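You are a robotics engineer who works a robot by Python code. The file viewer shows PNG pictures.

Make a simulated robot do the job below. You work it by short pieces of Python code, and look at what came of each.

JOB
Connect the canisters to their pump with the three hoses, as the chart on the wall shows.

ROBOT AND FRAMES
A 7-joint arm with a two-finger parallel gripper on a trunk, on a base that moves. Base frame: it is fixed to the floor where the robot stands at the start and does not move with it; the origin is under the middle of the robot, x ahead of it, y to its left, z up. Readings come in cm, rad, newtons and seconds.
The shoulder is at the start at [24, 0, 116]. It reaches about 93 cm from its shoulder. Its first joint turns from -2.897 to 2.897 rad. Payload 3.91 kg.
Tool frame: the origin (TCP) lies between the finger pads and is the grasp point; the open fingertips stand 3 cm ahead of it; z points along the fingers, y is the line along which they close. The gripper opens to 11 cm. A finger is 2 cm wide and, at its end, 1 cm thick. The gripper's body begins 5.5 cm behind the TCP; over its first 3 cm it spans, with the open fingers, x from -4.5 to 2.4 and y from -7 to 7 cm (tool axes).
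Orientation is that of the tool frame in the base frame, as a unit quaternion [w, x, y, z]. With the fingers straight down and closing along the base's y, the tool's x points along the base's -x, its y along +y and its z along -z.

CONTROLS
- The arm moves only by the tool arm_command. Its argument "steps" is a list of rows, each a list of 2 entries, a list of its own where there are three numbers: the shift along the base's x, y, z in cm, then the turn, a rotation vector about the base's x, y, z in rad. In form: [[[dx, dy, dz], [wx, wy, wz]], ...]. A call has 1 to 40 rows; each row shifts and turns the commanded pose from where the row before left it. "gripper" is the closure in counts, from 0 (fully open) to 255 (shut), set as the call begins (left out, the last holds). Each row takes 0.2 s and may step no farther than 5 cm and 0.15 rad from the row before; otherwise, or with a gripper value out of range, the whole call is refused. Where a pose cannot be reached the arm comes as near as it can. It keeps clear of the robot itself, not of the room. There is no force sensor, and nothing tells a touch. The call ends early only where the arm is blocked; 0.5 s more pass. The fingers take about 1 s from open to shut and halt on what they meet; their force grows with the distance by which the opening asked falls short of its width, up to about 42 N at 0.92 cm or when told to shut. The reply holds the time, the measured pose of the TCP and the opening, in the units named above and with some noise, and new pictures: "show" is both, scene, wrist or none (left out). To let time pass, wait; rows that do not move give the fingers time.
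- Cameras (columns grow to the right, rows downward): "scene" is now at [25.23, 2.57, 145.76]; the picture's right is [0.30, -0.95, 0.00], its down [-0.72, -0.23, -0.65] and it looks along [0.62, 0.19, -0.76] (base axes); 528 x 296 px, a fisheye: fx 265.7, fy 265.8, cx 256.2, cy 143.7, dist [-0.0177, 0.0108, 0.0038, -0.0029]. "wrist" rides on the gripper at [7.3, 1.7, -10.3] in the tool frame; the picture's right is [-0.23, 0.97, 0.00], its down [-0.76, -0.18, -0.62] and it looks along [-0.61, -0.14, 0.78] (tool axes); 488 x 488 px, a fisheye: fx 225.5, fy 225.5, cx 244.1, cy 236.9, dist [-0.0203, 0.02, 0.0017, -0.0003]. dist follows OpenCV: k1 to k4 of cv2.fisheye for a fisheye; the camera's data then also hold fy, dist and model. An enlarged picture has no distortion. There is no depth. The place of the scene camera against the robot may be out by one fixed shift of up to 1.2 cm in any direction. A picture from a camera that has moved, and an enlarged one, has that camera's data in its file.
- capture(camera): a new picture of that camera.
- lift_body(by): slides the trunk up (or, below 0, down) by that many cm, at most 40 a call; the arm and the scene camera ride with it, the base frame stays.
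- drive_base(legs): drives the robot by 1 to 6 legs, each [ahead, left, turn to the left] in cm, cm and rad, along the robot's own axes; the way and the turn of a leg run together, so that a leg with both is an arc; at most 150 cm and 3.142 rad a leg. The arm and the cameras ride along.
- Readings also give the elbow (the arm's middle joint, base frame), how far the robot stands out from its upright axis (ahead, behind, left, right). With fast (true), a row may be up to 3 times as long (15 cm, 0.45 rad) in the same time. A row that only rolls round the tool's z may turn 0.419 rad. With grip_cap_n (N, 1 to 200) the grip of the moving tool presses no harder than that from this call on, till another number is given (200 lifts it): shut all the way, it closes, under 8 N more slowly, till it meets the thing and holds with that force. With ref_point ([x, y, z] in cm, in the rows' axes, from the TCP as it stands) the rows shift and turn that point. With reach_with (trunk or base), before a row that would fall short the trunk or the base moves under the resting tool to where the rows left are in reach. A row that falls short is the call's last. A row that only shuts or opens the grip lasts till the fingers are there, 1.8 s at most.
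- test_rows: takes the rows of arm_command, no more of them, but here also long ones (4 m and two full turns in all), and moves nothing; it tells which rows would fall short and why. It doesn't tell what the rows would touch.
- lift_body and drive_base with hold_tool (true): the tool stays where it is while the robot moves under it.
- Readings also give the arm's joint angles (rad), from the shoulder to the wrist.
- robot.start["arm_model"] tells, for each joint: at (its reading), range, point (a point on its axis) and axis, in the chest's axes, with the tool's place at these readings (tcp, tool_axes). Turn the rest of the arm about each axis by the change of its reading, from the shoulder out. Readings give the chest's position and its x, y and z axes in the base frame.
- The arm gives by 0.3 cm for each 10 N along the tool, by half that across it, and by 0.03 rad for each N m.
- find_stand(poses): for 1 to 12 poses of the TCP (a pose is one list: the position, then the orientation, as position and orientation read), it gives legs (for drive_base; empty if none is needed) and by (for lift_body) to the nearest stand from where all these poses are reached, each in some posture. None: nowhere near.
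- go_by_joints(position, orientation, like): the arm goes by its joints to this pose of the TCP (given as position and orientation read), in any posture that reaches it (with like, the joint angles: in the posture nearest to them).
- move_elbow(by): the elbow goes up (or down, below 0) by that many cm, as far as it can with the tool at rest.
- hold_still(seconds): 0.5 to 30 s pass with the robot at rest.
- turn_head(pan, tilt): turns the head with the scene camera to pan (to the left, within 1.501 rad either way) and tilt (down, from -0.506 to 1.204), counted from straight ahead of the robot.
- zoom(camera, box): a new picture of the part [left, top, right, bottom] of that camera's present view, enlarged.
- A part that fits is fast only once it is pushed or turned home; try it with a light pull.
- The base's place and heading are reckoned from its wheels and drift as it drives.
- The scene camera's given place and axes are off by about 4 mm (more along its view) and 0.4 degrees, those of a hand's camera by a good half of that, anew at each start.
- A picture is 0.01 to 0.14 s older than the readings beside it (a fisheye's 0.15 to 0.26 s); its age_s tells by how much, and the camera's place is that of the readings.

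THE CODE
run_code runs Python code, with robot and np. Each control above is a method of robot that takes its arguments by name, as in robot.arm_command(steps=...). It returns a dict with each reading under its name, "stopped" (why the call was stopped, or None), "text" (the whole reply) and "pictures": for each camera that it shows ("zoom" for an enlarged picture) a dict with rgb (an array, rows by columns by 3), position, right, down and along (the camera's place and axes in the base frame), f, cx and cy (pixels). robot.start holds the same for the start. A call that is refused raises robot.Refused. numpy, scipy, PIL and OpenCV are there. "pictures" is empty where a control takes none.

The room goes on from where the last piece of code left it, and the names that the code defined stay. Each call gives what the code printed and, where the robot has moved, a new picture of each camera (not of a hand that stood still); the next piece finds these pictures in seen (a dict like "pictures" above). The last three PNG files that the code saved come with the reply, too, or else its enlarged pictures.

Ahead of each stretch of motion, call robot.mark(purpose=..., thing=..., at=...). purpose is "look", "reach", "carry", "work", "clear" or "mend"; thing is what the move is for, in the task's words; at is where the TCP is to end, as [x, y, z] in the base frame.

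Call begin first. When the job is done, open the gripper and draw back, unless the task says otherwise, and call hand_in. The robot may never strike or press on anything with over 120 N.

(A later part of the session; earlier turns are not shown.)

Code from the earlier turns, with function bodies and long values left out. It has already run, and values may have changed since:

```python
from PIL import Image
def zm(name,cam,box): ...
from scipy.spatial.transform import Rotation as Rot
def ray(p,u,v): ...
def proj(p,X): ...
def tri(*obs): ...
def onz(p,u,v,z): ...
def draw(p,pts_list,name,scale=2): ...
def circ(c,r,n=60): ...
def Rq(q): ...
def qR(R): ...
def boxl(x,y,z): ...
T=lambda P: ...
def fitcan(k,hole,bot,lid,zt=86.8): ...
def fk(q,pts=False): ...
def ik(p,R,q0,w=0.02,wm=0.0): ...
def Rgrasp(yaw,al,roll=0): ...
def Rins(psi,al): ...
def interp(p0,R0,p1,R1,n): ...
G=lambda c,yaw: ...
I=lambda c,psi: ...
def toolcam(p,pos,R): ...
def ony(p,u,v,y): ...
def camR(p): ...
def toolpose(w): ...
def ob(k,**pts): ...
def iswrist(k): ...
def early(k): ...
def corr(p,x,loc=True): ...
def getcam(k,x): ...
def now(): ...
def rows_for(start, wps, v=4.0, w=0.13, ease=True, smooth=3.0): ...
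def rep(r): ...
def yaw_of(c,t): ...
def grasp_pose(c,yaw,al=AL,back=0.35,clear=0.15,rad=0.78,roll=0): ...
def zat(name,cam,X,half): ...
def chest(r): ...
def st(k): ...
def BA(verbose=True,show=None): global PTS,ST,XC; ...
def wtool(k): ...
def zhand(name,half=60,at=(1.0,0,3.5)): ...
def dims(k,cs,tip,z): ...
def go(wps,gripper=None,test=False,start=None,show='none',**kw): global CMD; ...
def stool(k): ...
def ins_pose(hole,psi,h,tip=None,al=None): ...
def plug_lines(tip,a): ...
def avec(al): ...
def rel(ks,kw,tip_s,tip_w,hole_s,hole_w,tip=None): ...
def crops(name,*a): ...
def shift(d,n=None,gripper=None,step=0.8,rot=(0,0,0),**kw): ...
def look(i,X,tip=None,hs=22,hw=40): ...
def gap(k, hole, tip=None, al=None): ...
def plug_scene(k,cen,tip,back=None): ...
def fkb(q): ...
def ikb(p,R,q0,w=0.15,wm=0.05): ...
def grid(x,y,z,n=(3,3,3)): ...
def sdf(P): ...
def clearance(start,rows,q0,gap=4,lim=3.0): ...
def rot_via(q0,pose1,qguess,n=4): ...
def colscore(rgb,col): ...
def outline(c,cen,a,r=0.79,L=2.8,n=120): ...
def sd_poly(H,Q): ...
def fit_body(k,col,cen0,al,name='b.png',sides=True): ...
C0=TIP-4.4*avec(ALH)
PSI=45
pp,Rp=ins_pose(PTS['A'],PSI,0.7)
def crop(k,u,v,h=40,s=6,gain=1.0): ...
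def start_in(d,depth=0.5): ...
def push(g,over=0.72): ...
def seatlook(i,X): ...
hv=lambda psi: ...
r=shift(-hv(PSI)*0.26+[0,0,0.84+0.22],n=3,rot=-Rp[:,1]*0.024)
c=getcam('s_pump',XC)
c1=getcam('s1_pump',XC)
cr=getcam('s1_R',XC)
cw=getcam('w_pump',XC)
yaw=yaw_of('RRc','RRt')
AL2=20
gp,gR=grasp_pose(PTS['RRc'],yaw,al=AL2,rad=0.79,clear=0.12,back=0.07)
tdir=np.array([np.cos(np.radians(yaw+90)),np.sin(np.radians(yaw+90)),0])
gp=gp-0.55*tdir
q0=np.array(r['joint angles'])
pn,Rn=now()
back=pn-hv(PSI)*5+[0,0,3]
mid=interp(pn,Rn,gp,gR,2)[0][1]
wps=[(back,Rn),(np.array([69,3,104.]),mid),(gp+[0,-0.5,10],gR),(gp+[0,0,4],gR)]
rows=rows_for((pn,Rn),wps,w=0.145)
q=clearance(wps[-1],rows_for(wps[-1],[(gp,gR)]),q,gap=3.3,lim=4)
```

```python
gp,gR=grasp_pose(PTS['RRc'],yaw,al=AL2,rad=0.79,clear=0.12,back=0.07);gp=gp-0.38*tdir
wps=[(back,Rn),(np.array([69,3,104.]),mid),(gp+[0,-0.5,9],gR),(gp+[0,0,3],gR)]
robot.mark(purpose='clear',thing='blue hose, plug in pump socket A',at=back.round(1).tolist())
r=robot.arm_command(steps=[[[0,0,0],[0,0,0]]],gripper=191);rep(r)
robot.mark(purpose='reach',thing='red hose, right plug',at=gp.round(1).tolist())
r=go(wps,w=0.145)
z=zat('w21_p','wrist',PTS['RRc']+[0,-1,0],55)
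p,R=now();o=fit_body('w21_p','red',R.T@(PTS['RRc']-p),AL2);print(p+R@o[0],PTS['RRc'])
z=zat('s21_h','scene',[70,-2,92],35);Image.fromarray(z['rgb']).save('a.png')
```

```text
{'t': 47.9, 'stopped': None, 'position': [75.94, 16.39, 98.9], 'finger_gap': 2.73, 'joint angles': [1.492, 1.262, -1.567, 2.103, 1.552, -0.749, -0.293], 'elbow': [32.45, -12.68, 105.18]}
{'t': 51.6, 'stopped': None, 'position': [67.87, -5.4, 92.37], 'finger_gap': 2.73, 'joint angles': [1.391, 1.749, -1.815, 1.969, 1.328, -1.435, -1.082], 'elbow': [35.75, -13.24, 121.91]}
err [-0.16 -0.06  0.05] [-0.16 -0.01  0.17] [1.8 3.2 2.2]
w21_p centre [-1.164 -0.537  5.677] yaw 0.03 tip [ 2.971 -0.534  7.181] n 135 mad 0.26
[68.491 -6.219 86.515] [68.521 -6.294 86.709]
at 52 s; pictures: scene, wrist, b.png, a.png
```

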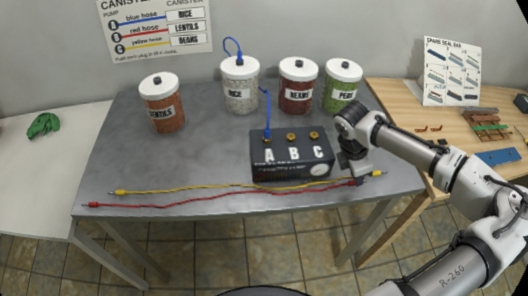

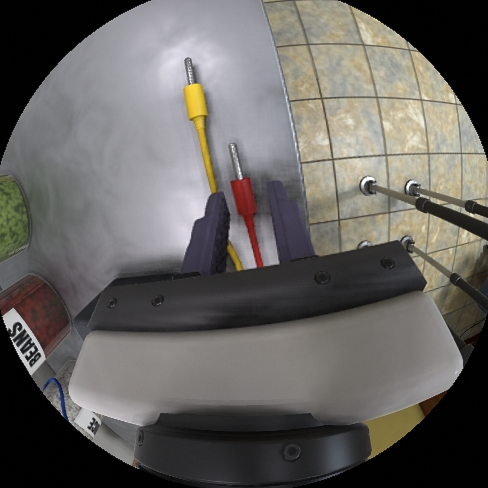

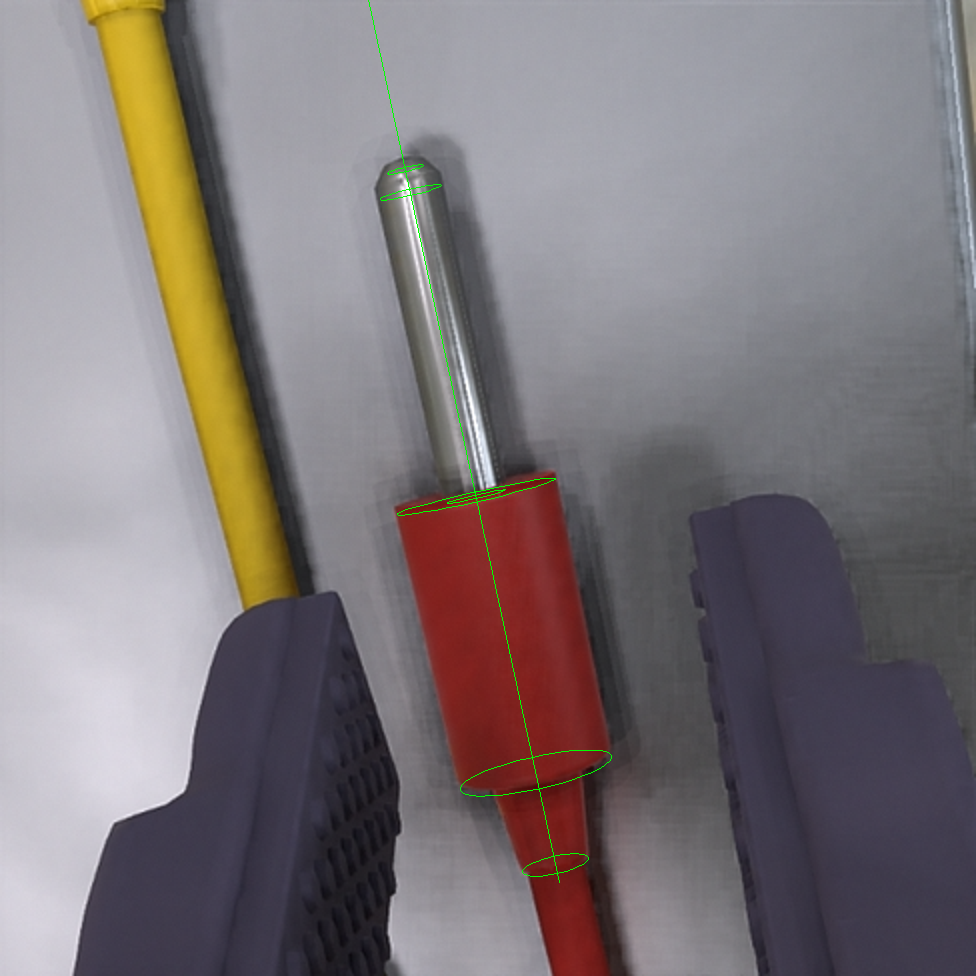

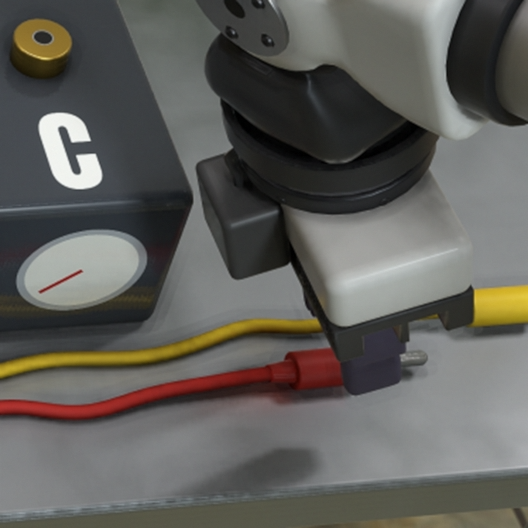

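```python
p,R=now();cw=getcam('w21_p',XC)
for uv in [(296/2,595/2),(270/2,480/2)]:
    X=onz(cw,*uv,(p+R@o[0])[2]-0.52);print('hose edge',(X-(p+R@o[0]))@tdir)
Ct=gR.T@(PTS['RRc']-gp);print(Ct)
cen=p+R@(o[0]+0.05*o[1]);cen[2]+=0.05
tgt=cen-R@Ct;print(tgt-p)
r=go([(tgt+[0,0,1.5],R),(tgt,R)],v=1.5,smooth=2)
z=zhand('w22_g');o=fit_body('w22_g','red',Ct,AL2)
z=zat('s22_h','scene',[70,-2,92],35);Image.fromarray(z['rgb']).save('a.png')
```

```text
hose edge 2.082647895378265
hose edge 2.056698901864562
[ 0.045 -0.38   2.667]
[ 0.138  0.081 -3.192]
{'t': 52.8, 'stopped': None, 'position': [67.98, -5.23, 89.07], 'finger_gap': 2.72, 'joint angles': [1.374, 1.7, -1.864, 1.951, 1.267, -1.412, -1.059], 'elbow': [36.37, -13.54, 119.67]}
err [0.06 0.06 0.17] [-0.03  0.14  0.01] [-0.7  0.1 -2.9]
w22_g centre [-0.006 -0.383  2.792] yaw -0.02 tip [ 4.128 -0.384  4.297] n 145 mad 0.4
at 53 s; pictures: scene, wrist, b.png, a.png
```

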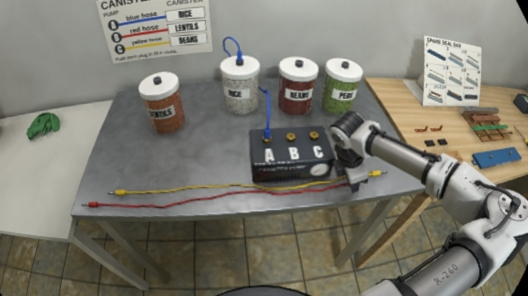

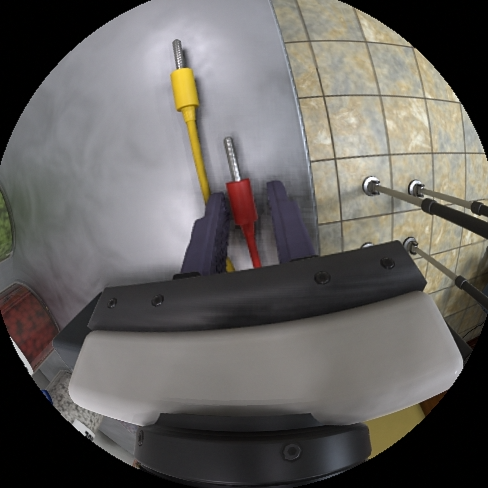

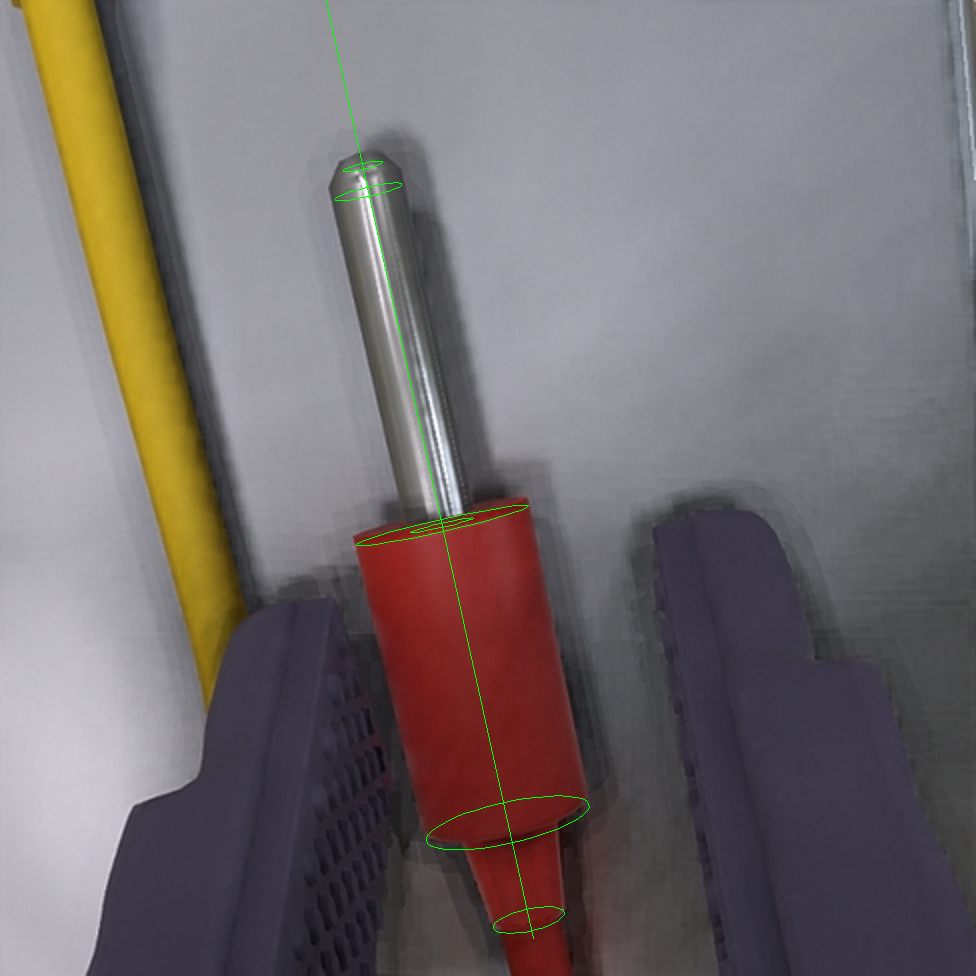

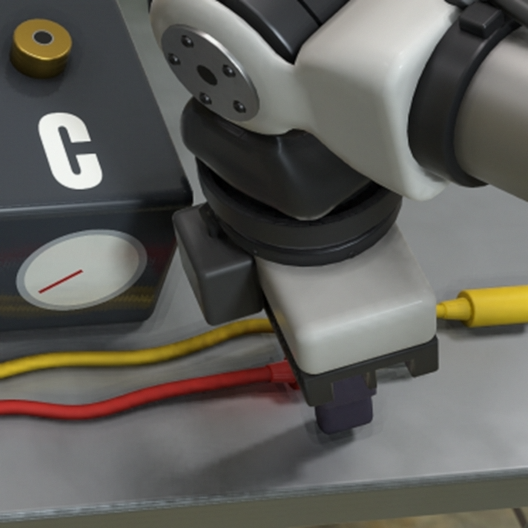

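```python
r=robot.arm_command(steps=[[[0,0,0],[0,0,0]]],gripper=255);rep(r)
z=zhand('w23_g');o=fit_body('w23_g','red',[0.1,0,2.7],AL2)
```

```text
{'t': 53.4, 'stopped': None, 'position': [68.0, -5.19, 89.07], 'finger_gap': 1.43, 'joint angles': [1.374, 1.698, -1.866, 1.953, 1.264, -1.412, -1.058], 'elbow': [36.37, -13.54, 119.67]}
w23_g centre [-0.029 -0.085  3.023] yaw 1.16 tip [4.105 0.004 4.527] n 138 mad 0.98
at 53 s; pictures: scene, wrist, b.png
```

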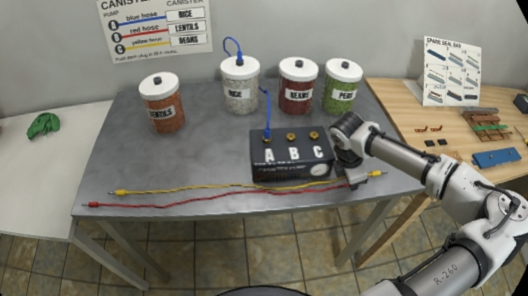

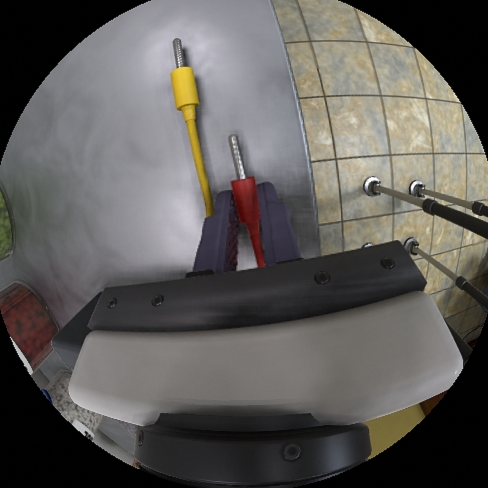

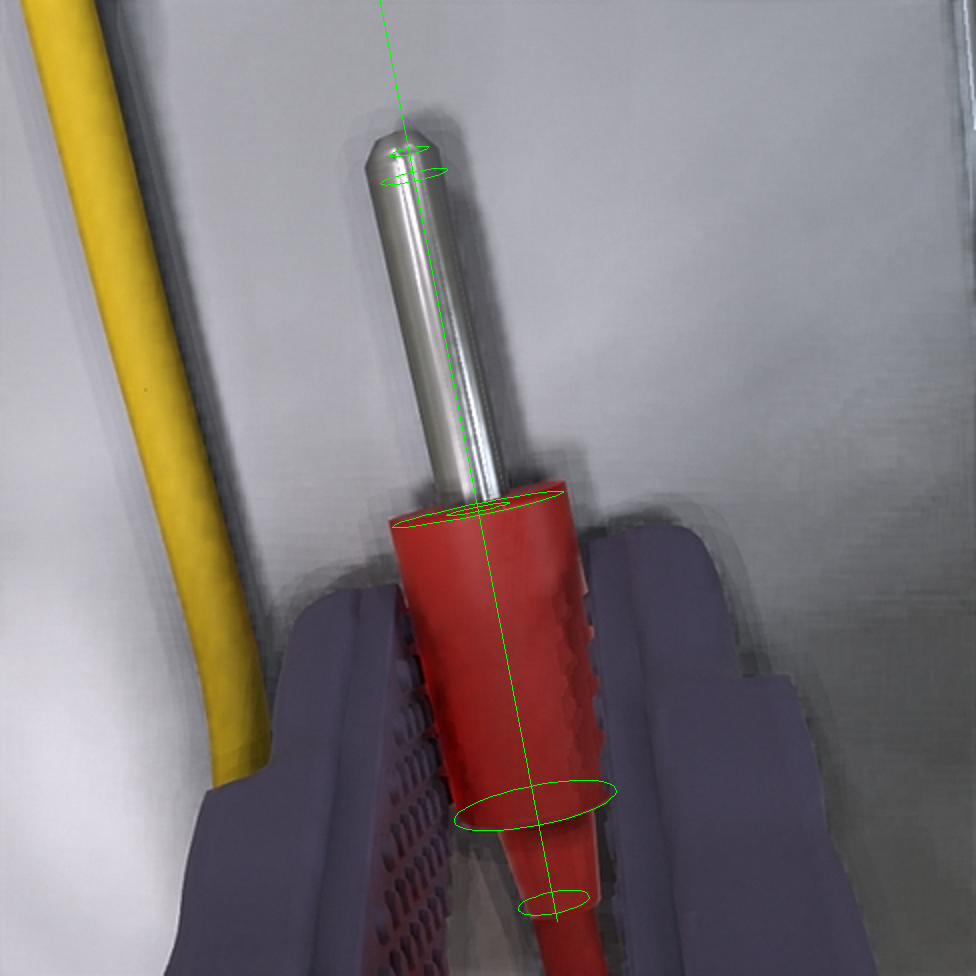

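```python
c=wtool('w23_g');p,R=now()
o_,d_=ray(c,201.5,67);a=avec(20);nrm=np.array([-a[2],0,a[0]])
for dep in (2.6,2.7,2.8):
    s=(nrm@(np.array([0.1,0,dep])-o_))/(nrm@d_);t=o_+s*d_
    f=[(lambda o,d:o+d*(nrm@(np.array([0.1,0,dep])-o))/(nrm@d))(*ray(c,*uv)) for uv in [(194,259.7),(282.3,240.7)]]
    print(t,np.linalg.norm(f[0]-f[1]),np.linalg.norm(t-(f[0]+f[1])/2))
TIP=np.array([4.25,-0.01,4.19]);ALH=20;PSI=45
pp,Rp=ins_pose(PTS['B'],PSI,1.2);print(pp)
q0=np.array(r['joint angles']);pn,Rn=now();I4=interp(pn,Rn,pp,Rp,4)
wps=[(pn+[0,-0.5,5],Rn),(np.array([69,-4,101.]),I4[0][1]),(np.array([71.5,1,105.]),I4[1][1]),(np.array([74.5,6.5,106.]),I4[2][1]),(pp+[0,0,3],Rp),(pp,Rp)]
rows=rows_for((pn,Rn),wps,w=0.145);q=clearance((pn,Rn),rows,q0,gap=1.5,lim=4);print(robot.test_rows(steps=rows)['text'])
q=clearance(wps[-1],rows_for(wps[-1],[(pp+[0,0,-4.2],Rp)]),q,gap=1.5,lim=4)
```

```text
[4.319 0.031 4.136] 1.5910832732014955 2.9751559813494417
[4.3   0.022 4.229] 1.6013135941539955 2.994285590142143
[4.281 0.013 4.322] 1.6115439151064965 3.0134151989348448
[ 76.463  10.016 102.263]
18 {('body', 'pump'): (0.9, 0), ('bump', 'pump'): (1.2, 0), ('fing', 'pump'): (2.8, 0), ('fing', 'table'): (0.7, 0)}
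q end [ 1.58  1.03 -1.39  2.    1.76 -0.86 -0.63] elbow [ 29. -10.  98.] min marg [1.28 0.44 0.72 0.56 1.   0.53 1.89]
every row is in reach
5 {('body', 'pump'): (3.3, 4), ('body', 'sock'): (3.7, 4), ('cam', 'pump'): (3.0, 2), ('wrist', 'pump'): (3.9, 4), ('fing', 'pump'): (1.7, 4), ('fing', 'sock'): (0.4, 4), ('fing', 'plugA'): (3.8, 4)}
q end [ 1.61  0.94 -1.44  1.97  1.72 -0.87 -0.72] elbow [28. -8. 95.] min marg [1.25 1.15 1.12 0.57 1.11 1.13 2.29]
at 53 s; pictures: scene, wrist
```

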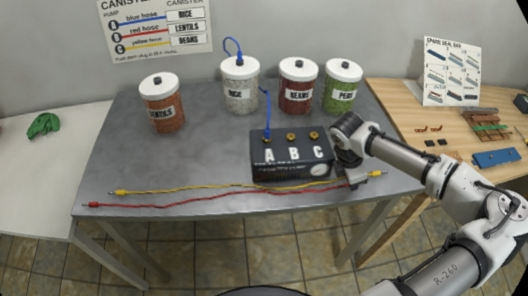

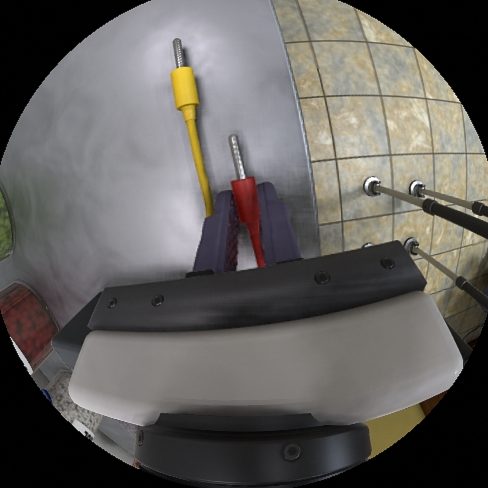

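```python
TIP=np.array([4.31,0.02,4.19])
pp,Rp=ins_pose(PTS['B'],PSI,1.0)
wps=[(pn+[0,-0.5,5],Rn),(np.array([69,-4,101.]),I4[0][1]),(np.array([71.5,1,105.]),I4[1][1]),(np.array([74.5,6.5,105.5]),I4[2][1]),(pp+[0,0,2.5],Rp),(pp,Rp)]
robot.mark(purpose='carry',thing='red hose, plug to pump socket B',at=(pp+[0,0,-4]).round(1).tolist())
r=go(wps,w=0.145)
look(24,PTS['B'])
p,R=now();a=proj(getcam('s24_h',XC),p+R@TIP);b=proj(getcam('w24_g',XC),p+R@TIP)
crops('c.png',('s24_h',a[0],a[1]+10,40,6,1.5),('w24_g',b[0],b[1]-25,80,3,1.5))
```

```text
{'t': 57.4, 'stopped': None, 'position': [76.15, 9.95, 101.95], 'finger_gap': 1.42, 'joint angles': [1.609, 1.133, -1.478, 2.005, 1.854, -0.756, -0.679], 'elbow': [27.92, -11.68, 101.02]}
err [-0.11 -0.05 -0.22] [-0.35 -0.06 -0.17] [-1.7 -1.9 -0.6]
model tip px [260.871 271.455] [251.126 275.851] tip [78.11 11.71 96.42] hole px [256.641 284.74 ] [235.608 211.553]
at 58 s; pictures: scene, wrist, c.png
```

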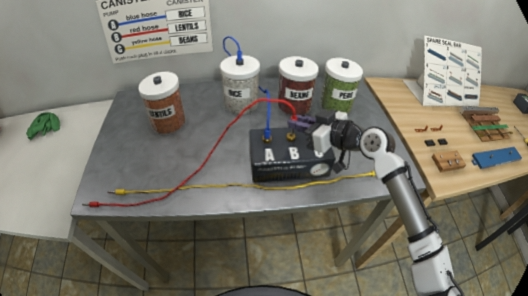

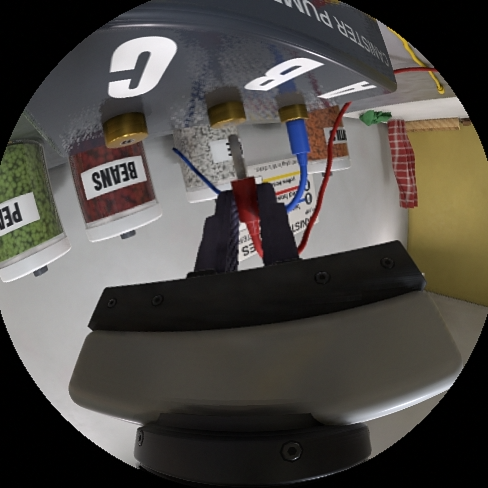

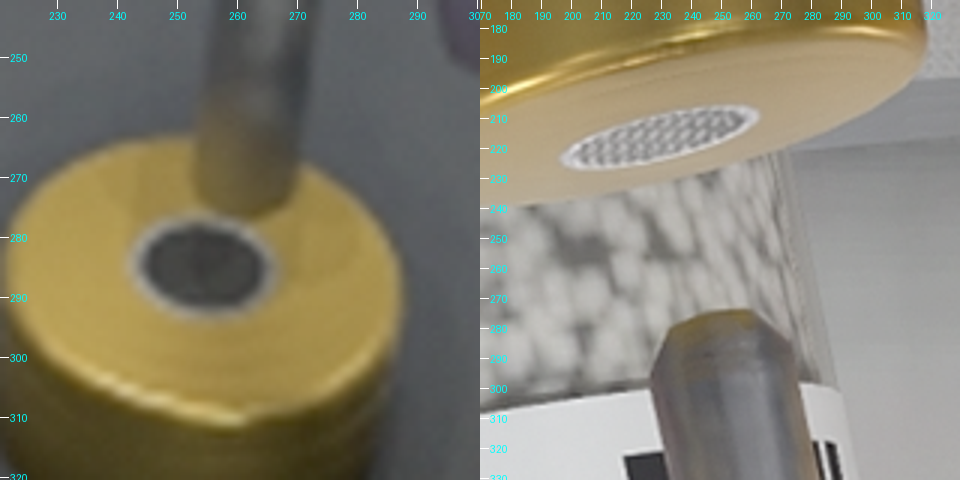

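```python
d=rel('s24_h','w24_g',(260.7,273),(247.3,277),(254.4,284.7),(229.5,216.3))
def upright(i):
    draw(stool(f's{i}_h'),[(l,'lime') for l in plug_lines(TIP,avec(ALH))],'a.png')
    z=zhand(f'w{i}_p');draw(wtool(f'w{i}_p'),[(l,'lime') for l in plug_lines(TIP,avec(ALH))],'b.png')
upright(24)
```

```text
scene shift [ 0.05 -0.05  0.06] hole-tip: full [ 0.218  0.115 -0.784] [0.02, 0.02] bearings [0.243 0.118] lateral [ 0.162 -0.062]
at 58 s; pictures: a.png, b.png
```

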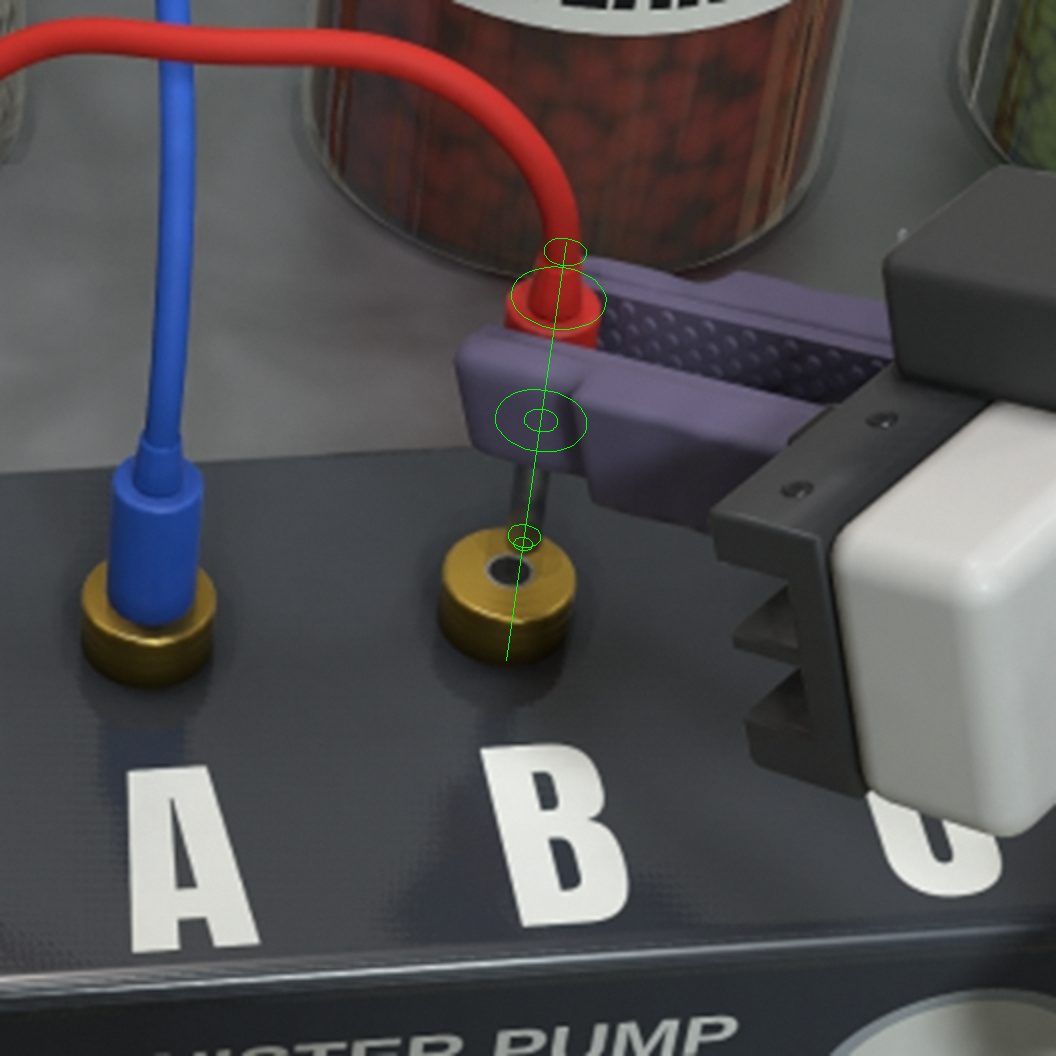

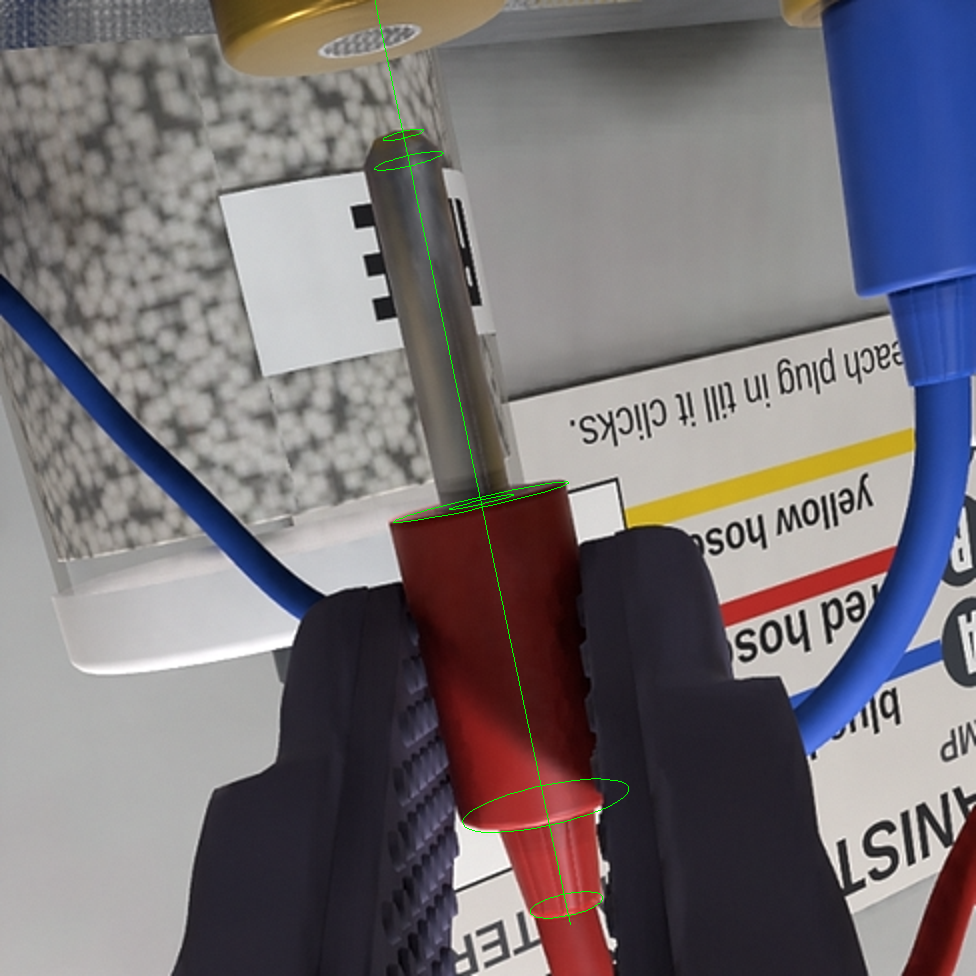

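```python
TIP=np.array([4.31,-0.02,4.19])
robot.mark(purpose='work',thing='red hose, plug into pump socket B',at=(now()[0]+[.23,.12,-3.8]).round(1).tolist())
r=start_in([0.23,0.117,-0.78])
look(25,PTS['B'],tip=TIP-0.5*avec(ALH))
```

```text
{'t': 59.2, 'stopped': None, 'position': [76.38, 10.02, 100.66], 'finger_gap': 1.42, 'joint angles': [1.607, 1.11, -1.494, 1.993, 1.84, -0.754, -0.698], 'elbow': [28.34, -11.33, 100.22]}
model tip px [265.883 268.195] [250.256 270.697] tip [78.2  11.73 95.75] hole px [264.467 269.936] [249.492 261.355]
at 59 s; pictures: scene, wrist, 323_zoom.png, 326_zoom.png
```

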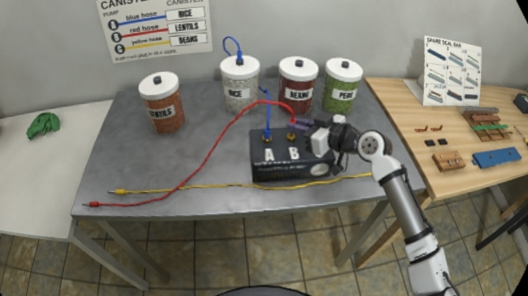

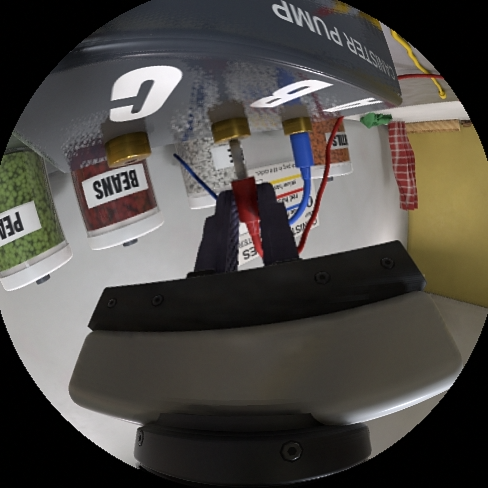

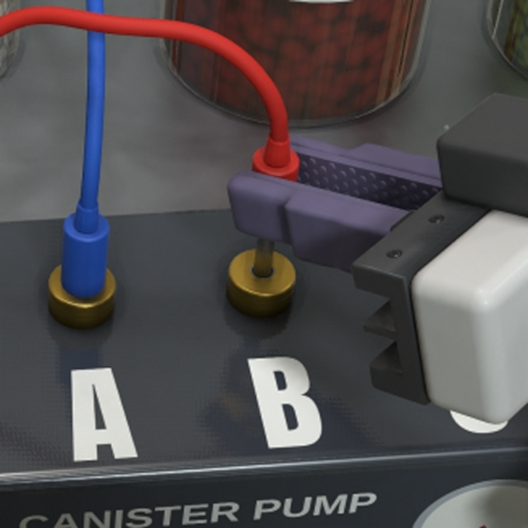

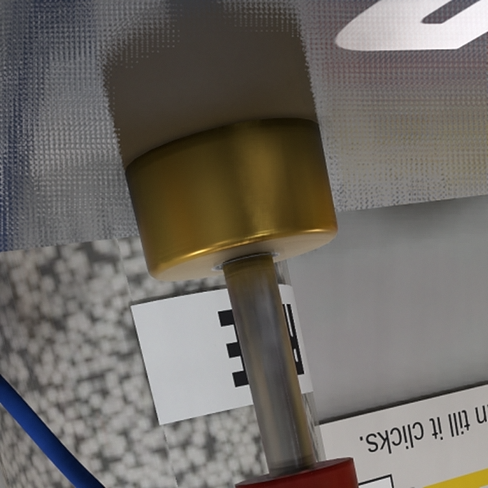

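```python
g=gap('w25_g',(245.5,262));print(g)
def push(g,over=0.82,fwd=0.22,pitch=0.02):
    rows=[[[0,0,-float((g-0.35)*f)],[0,0,0]] for f in (.2,.28,.28,.24)]
    for f in (.35,.3,.22,.13): rows.append([((hv(PSI)*fwd+[0,0,-(0.35+over)])*f).tolist(),(Rp[:,1]*pitch*f).tolist()])
    r=robot.arm_command(steps=rows);rep(r);return r
def pull(over=0.82,fwd=0.22,pitch=0.02,by=0.22):
    k=1+by/over;return shift((-hv(PSI)*fwd+[0,0,over])*k,n=3,rot=-Rp[:,1]*pitch*k)
p,R=now();print(p.round(2),(R.T@Rot.from_matrix(R@Rp.T).as_rotvec()*1000).round(1))
r=push(g[0],over=0.76,fwd=0.16);seatlook(26,PTS['B'])
```

```text
(np.float64(2.60937469264536), array([-0.001,  0.035,  0.003]))
[ 76.44  10.01 100.73] [ 0.6 -0.7 -2.4]
{'t': 61.0, 'stopped': None, 'position': [76.5, 10.11, 98.15], 'finger_gap': 1.42, 'joint angles': [1.618, 1.068, -1.534, 1.969, 1.833, -0.747, -0.754], 'elbow': [28.38, -10.69, 98.51]}
model tip px [266.782 267.361] [246.642 261.714] tip [78.21 11.68 95.8 ] hole px [263.945 270.233] [247.703 247.617]
[76.44  9.95 98.27] [ 2.  -5.4  0.3]
at 61 s; pictures: scene, wrist, b.png, a.png
```

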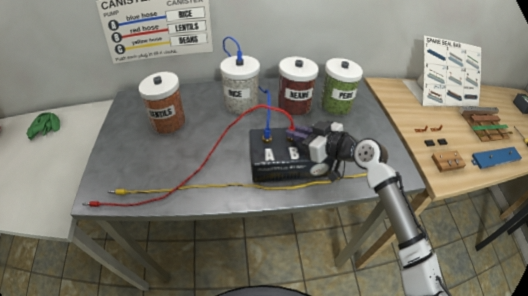

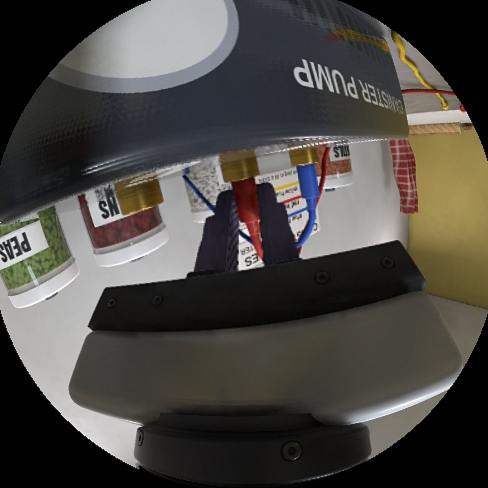

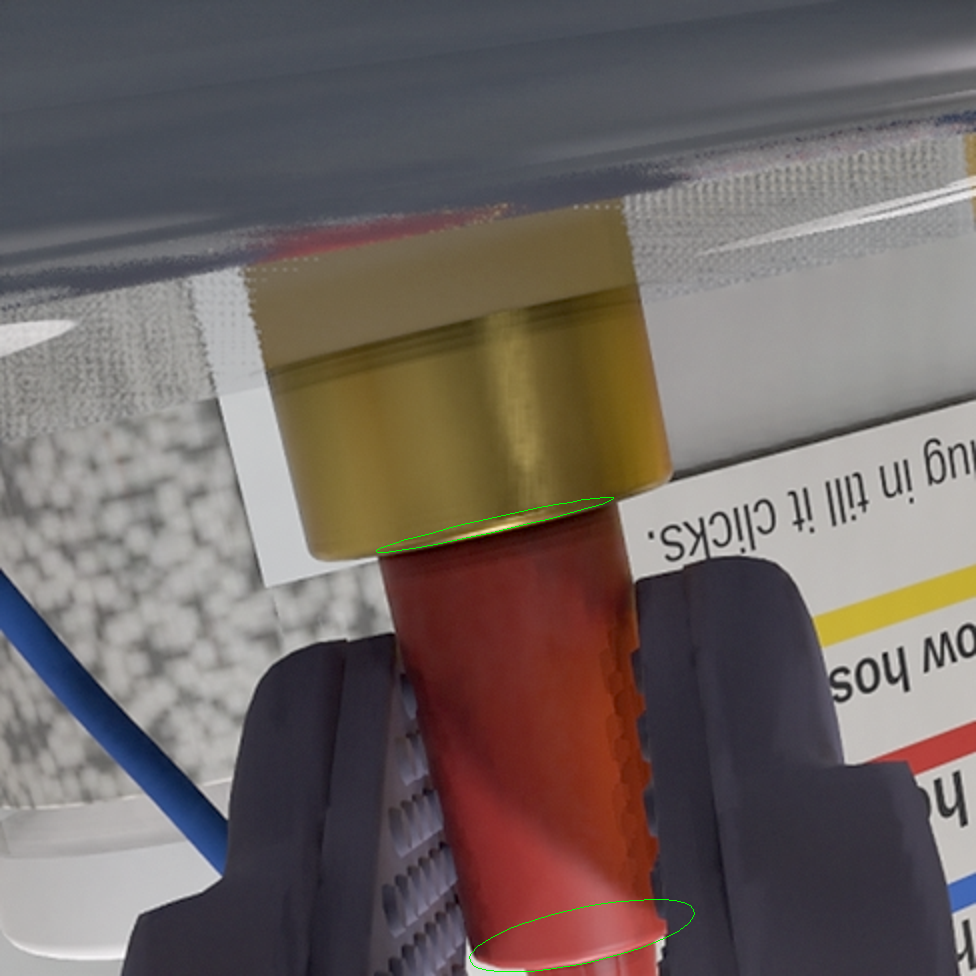

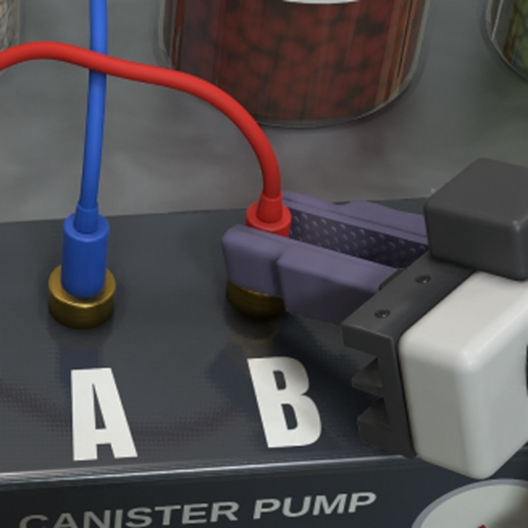

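```python
r=pull(over=0.76,fwd=0.16);seatlook(27,PTS['B'])
z=zat('s27_L','scene',[62,64,86.7],38);Image.fromarray(z['rgb']).save('c.png')
```

```text
{'t': 62.0, 'stopped': None, 'position': [76.49, 10.11, 98.15], 'finger_gap': 1.42, 'joint angles': [1.621, 1.065, -1.529, 1.974, 1.829, -0.752, -0.75], 'elbow': [27.43, -10.55, 98.52]}
model tip px [267.941 265.717] [246.642 261.714] tip [78.2  11.68 95.81] hole px [264.919 268.715] [247.615 246.78 ]
[76.43  9.95 98.28] [ 1.8 -5.4 -0.5]
at 62 s; pictures: scene, wrist, b.png, a.png, c.png
```

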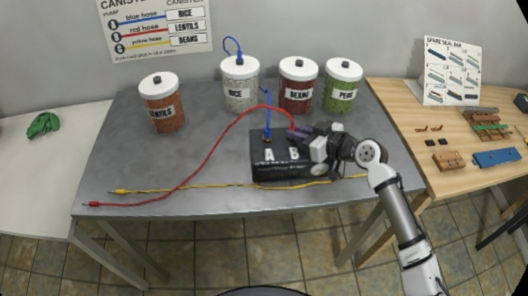

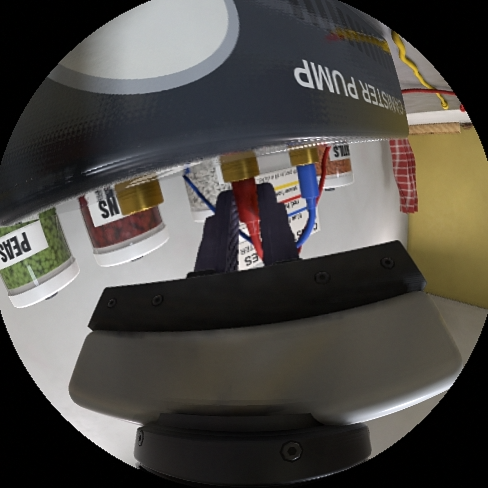

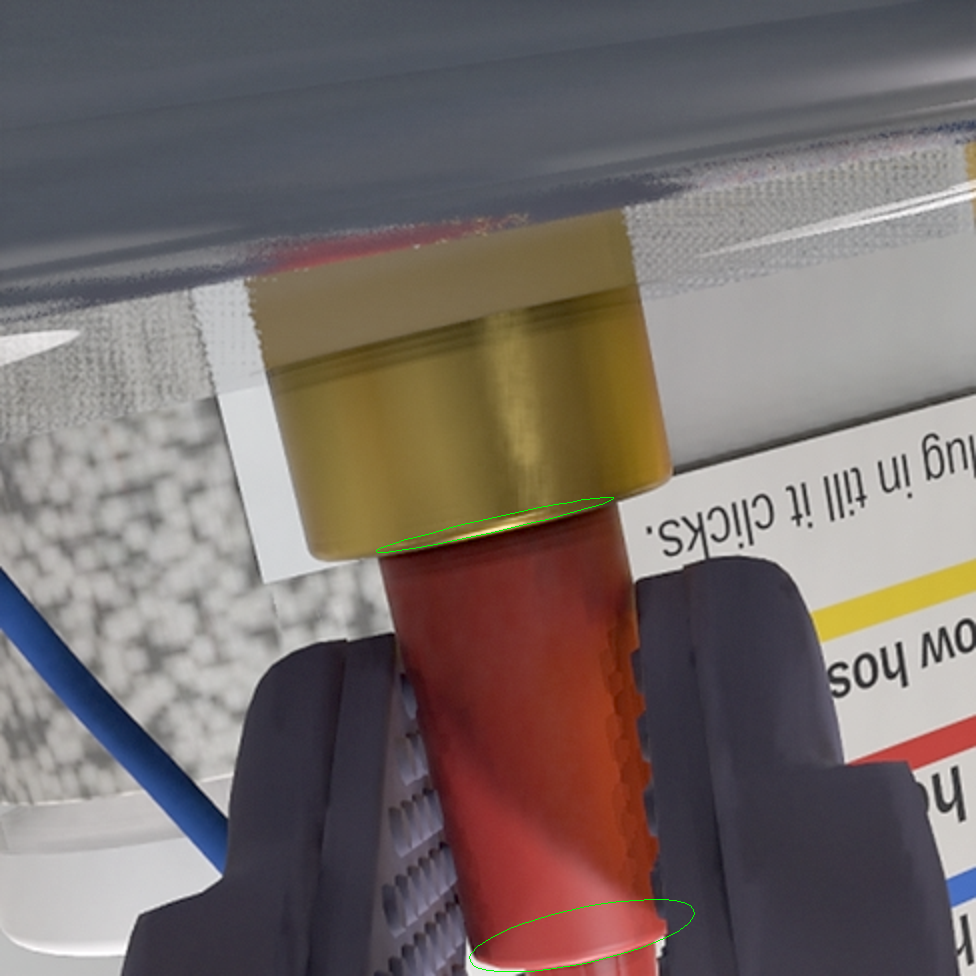

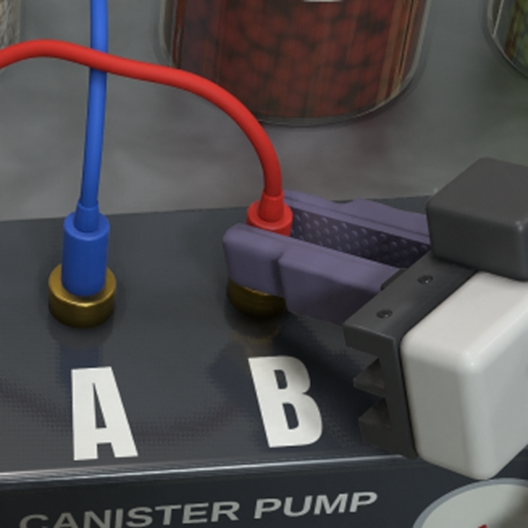

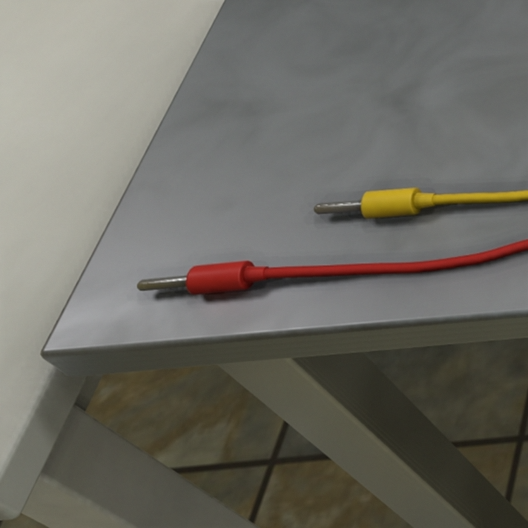

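```python
EXTRA=['RICE','A','B']
yaw=yaw_of('YRc','YRt');print(yaw)
gp,gR=grasp_pose(PTS['YRc'],yaw,al=33,rad=0.79,clear=0.12,back=0.42);print(gp,gR.T@(PTS['YRc']-gp))
q0=np.array(r['joint angles']);pn,Rn=now()
back=pn-hv(PSI)*4.5+[0,0,3.5];I4=interp(pn,Rn,gp,gR,4)
wps=[(back,Rn),(np.array([71.5,-1,104.]),I4[1][1]),(gp+[0,1,10],gR),(gp+[0,0,3],gR)]
rows=rows_for((pn,Rn),wps,w=0.145);q=clearance((pn,Rn),rows,q0,gap=3.8,lim=4);print(robot.test_rows(steps=rows)['text'])
q=clearance(wps[-1],rows_for(wps[-1],[(gp,gR)]),q,gap=3.8,lim=4)
```

```text
-84.35020941882962
[ 71.47  -12.985  89.098] [-0.033 -0.     2.829]
20 {('body', 'pump'): (3.9, 0), ('cam', 'pump'): (3.4, 0), ('fing', 'pump'): (2.3, 0), ('fing', 'sock'): (1.3, 0), ('fing', 'plugA'): (3.7, 0), ('fing', 'plugB'): (1.1, 0), ('fing', 'table'): (3.1, 19)}
q end [ 1.34  1.69 -1.84  1.8   1.09 -1.5  -1.14] elbow [ 37. -13. 119.] min marg [1.18 0.38 0.73 0.56 0.97 0.47 1.85]
every row is in reach
4 {('bump', 'pump'): (3.7, 3), ('wrist', 'pump'): (3.3, 3), ('fing', 'table'): (0.1, 3)}
q end [ 1.33  1.63 -1.87  1.78  1.02 -1.49 -1.13] elbow [ 38. -13. 117.] min marg [1.52 0.49 0.7  0.77 1.79 0.5  1.86]
at 62 s; pictures: scene, wrist
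```

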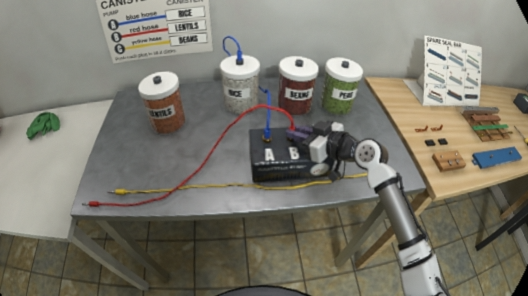

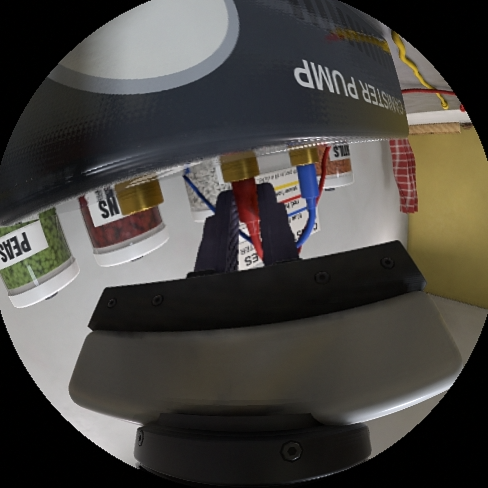

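```python
robot.mark(purpose='clear',thing='red hose, plug in pump socket B',at=back.round(1).tolist())
r=robot.arm_command(steps=[[[0,0,0],[0,0,0]]],gripper=172);rep(r)
robot.mark(purpose='reach',thing='yellow hose, right plug',at=gp.round(1).tolist())
r=go(wps,w=0.145)
z=zat('w28_p','wrist',PTS['YRc']+[0,-1,0],55)
p,R=now();o=fit_body('w28_p','yellow',R.T@(PTS['YRc']-p),33);print(p+R@o[0],PTS['YRc'])
```

```text
{'t': 63.2, 'stopped': None, 'position': [76.28, 9.96, 98.47], 'finger_gap': 3.54, 'joint angles': [1.62, 1.066, -1.524, 1.972, 1.84, -0.763, -0.759], 'elbow': [27.88, -10.48, 98.55]}
{'t': 67.6, 'stopped': None, 'position': [71.38, -12.95, 91.97], 'finger_gap': 3.54, 'joint angles': [1.314, 1.785, -1.927, 1.798, 1.168, -1.398, -1.101], 'elbow': [38.16, -12.39, 122.65]}
err [ 0.02 -0.03 -0.06] [-0.09  0.03 -0.13] [10.9 -3.2  2. ]
w28_p centre [-1.534  0.127  5.155] yaw 0.33 tip [2.156 0.152 7.552] n 136 mad 0.23
[ 71.531 -14.485  86.867] [ 71.619 -14.491  86.707]
at 68 s; pictures: scene, wrist, b.png
```

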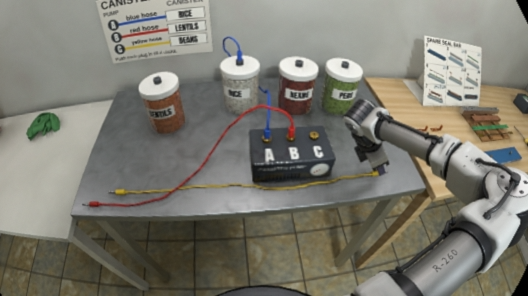

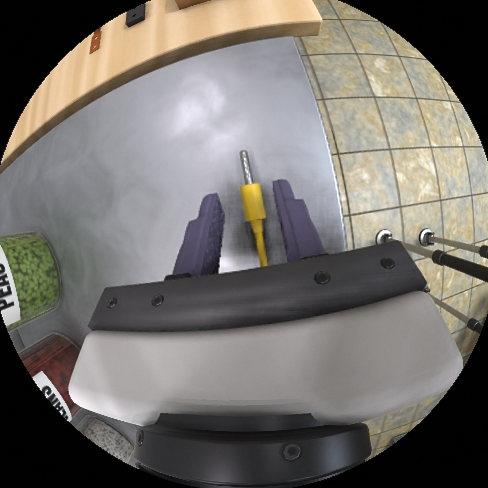

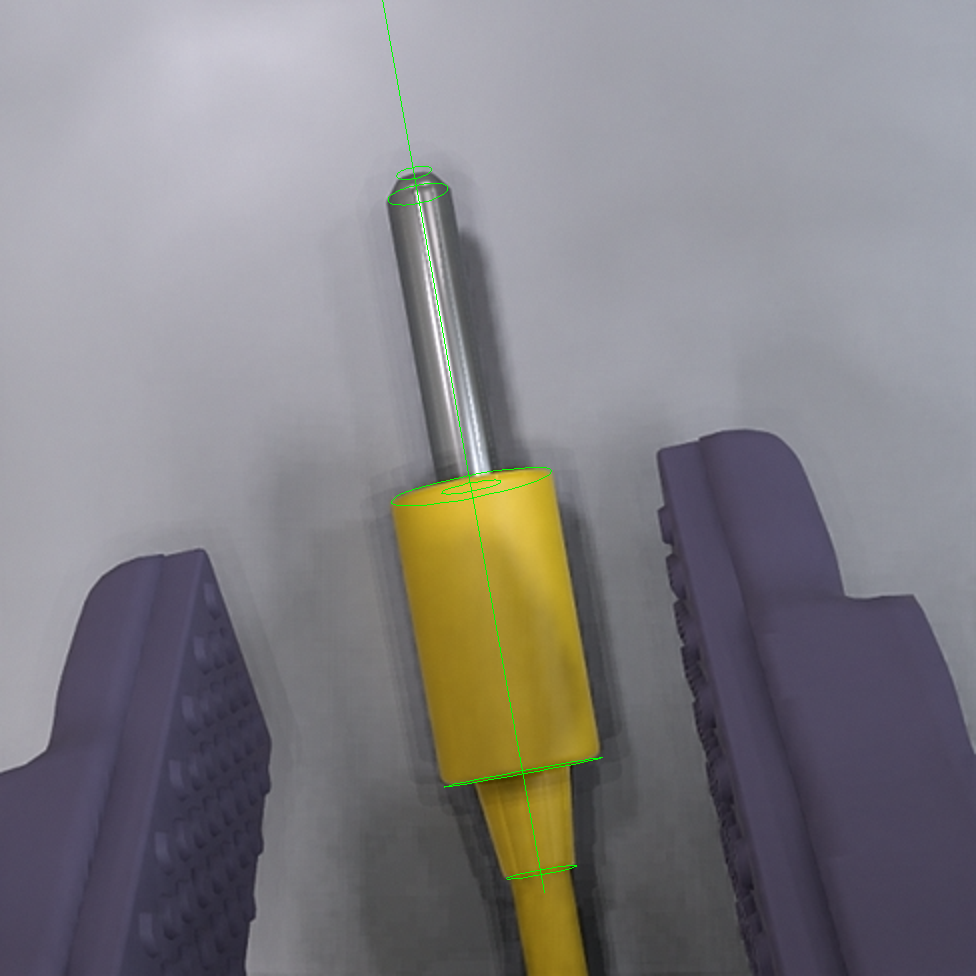

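```python
gp,gR=grasp_pose([71.54,-14.49,86.74],yaw+0.3,al=33,rad=0.79,clear=0.12,back=0.42)
r=go([(gp+[0,0,1.5],gR),(gp,gR)],v=1.5,smooth=2)
z=zhand('w29_g');o=fit_body('w29_g','yellow',C0,33)
```

```text
{'t': 68.6, 'stopped': None, 'position': [71.37, -13.02, 89.23], 'finger_gap': 3.54, 'joint angles': [1.297, 1.742, -1.972, 1.787, 1.105, -1.389, -1.066], 'elbow': [38.58, -12.4, 120.97]}
err [ 0.07  0.06 -0.02] [-0.01 -0.04  0.1 ] [-6.8 -2.1 -3.1]
w29_g centre [-0.119 -0.147  2.988] yaw 0.58 tip [ 3.571 -0.103  5.384] n 141 mad 0.2
at 69 s; pictures: scene, wrist, b.png
```

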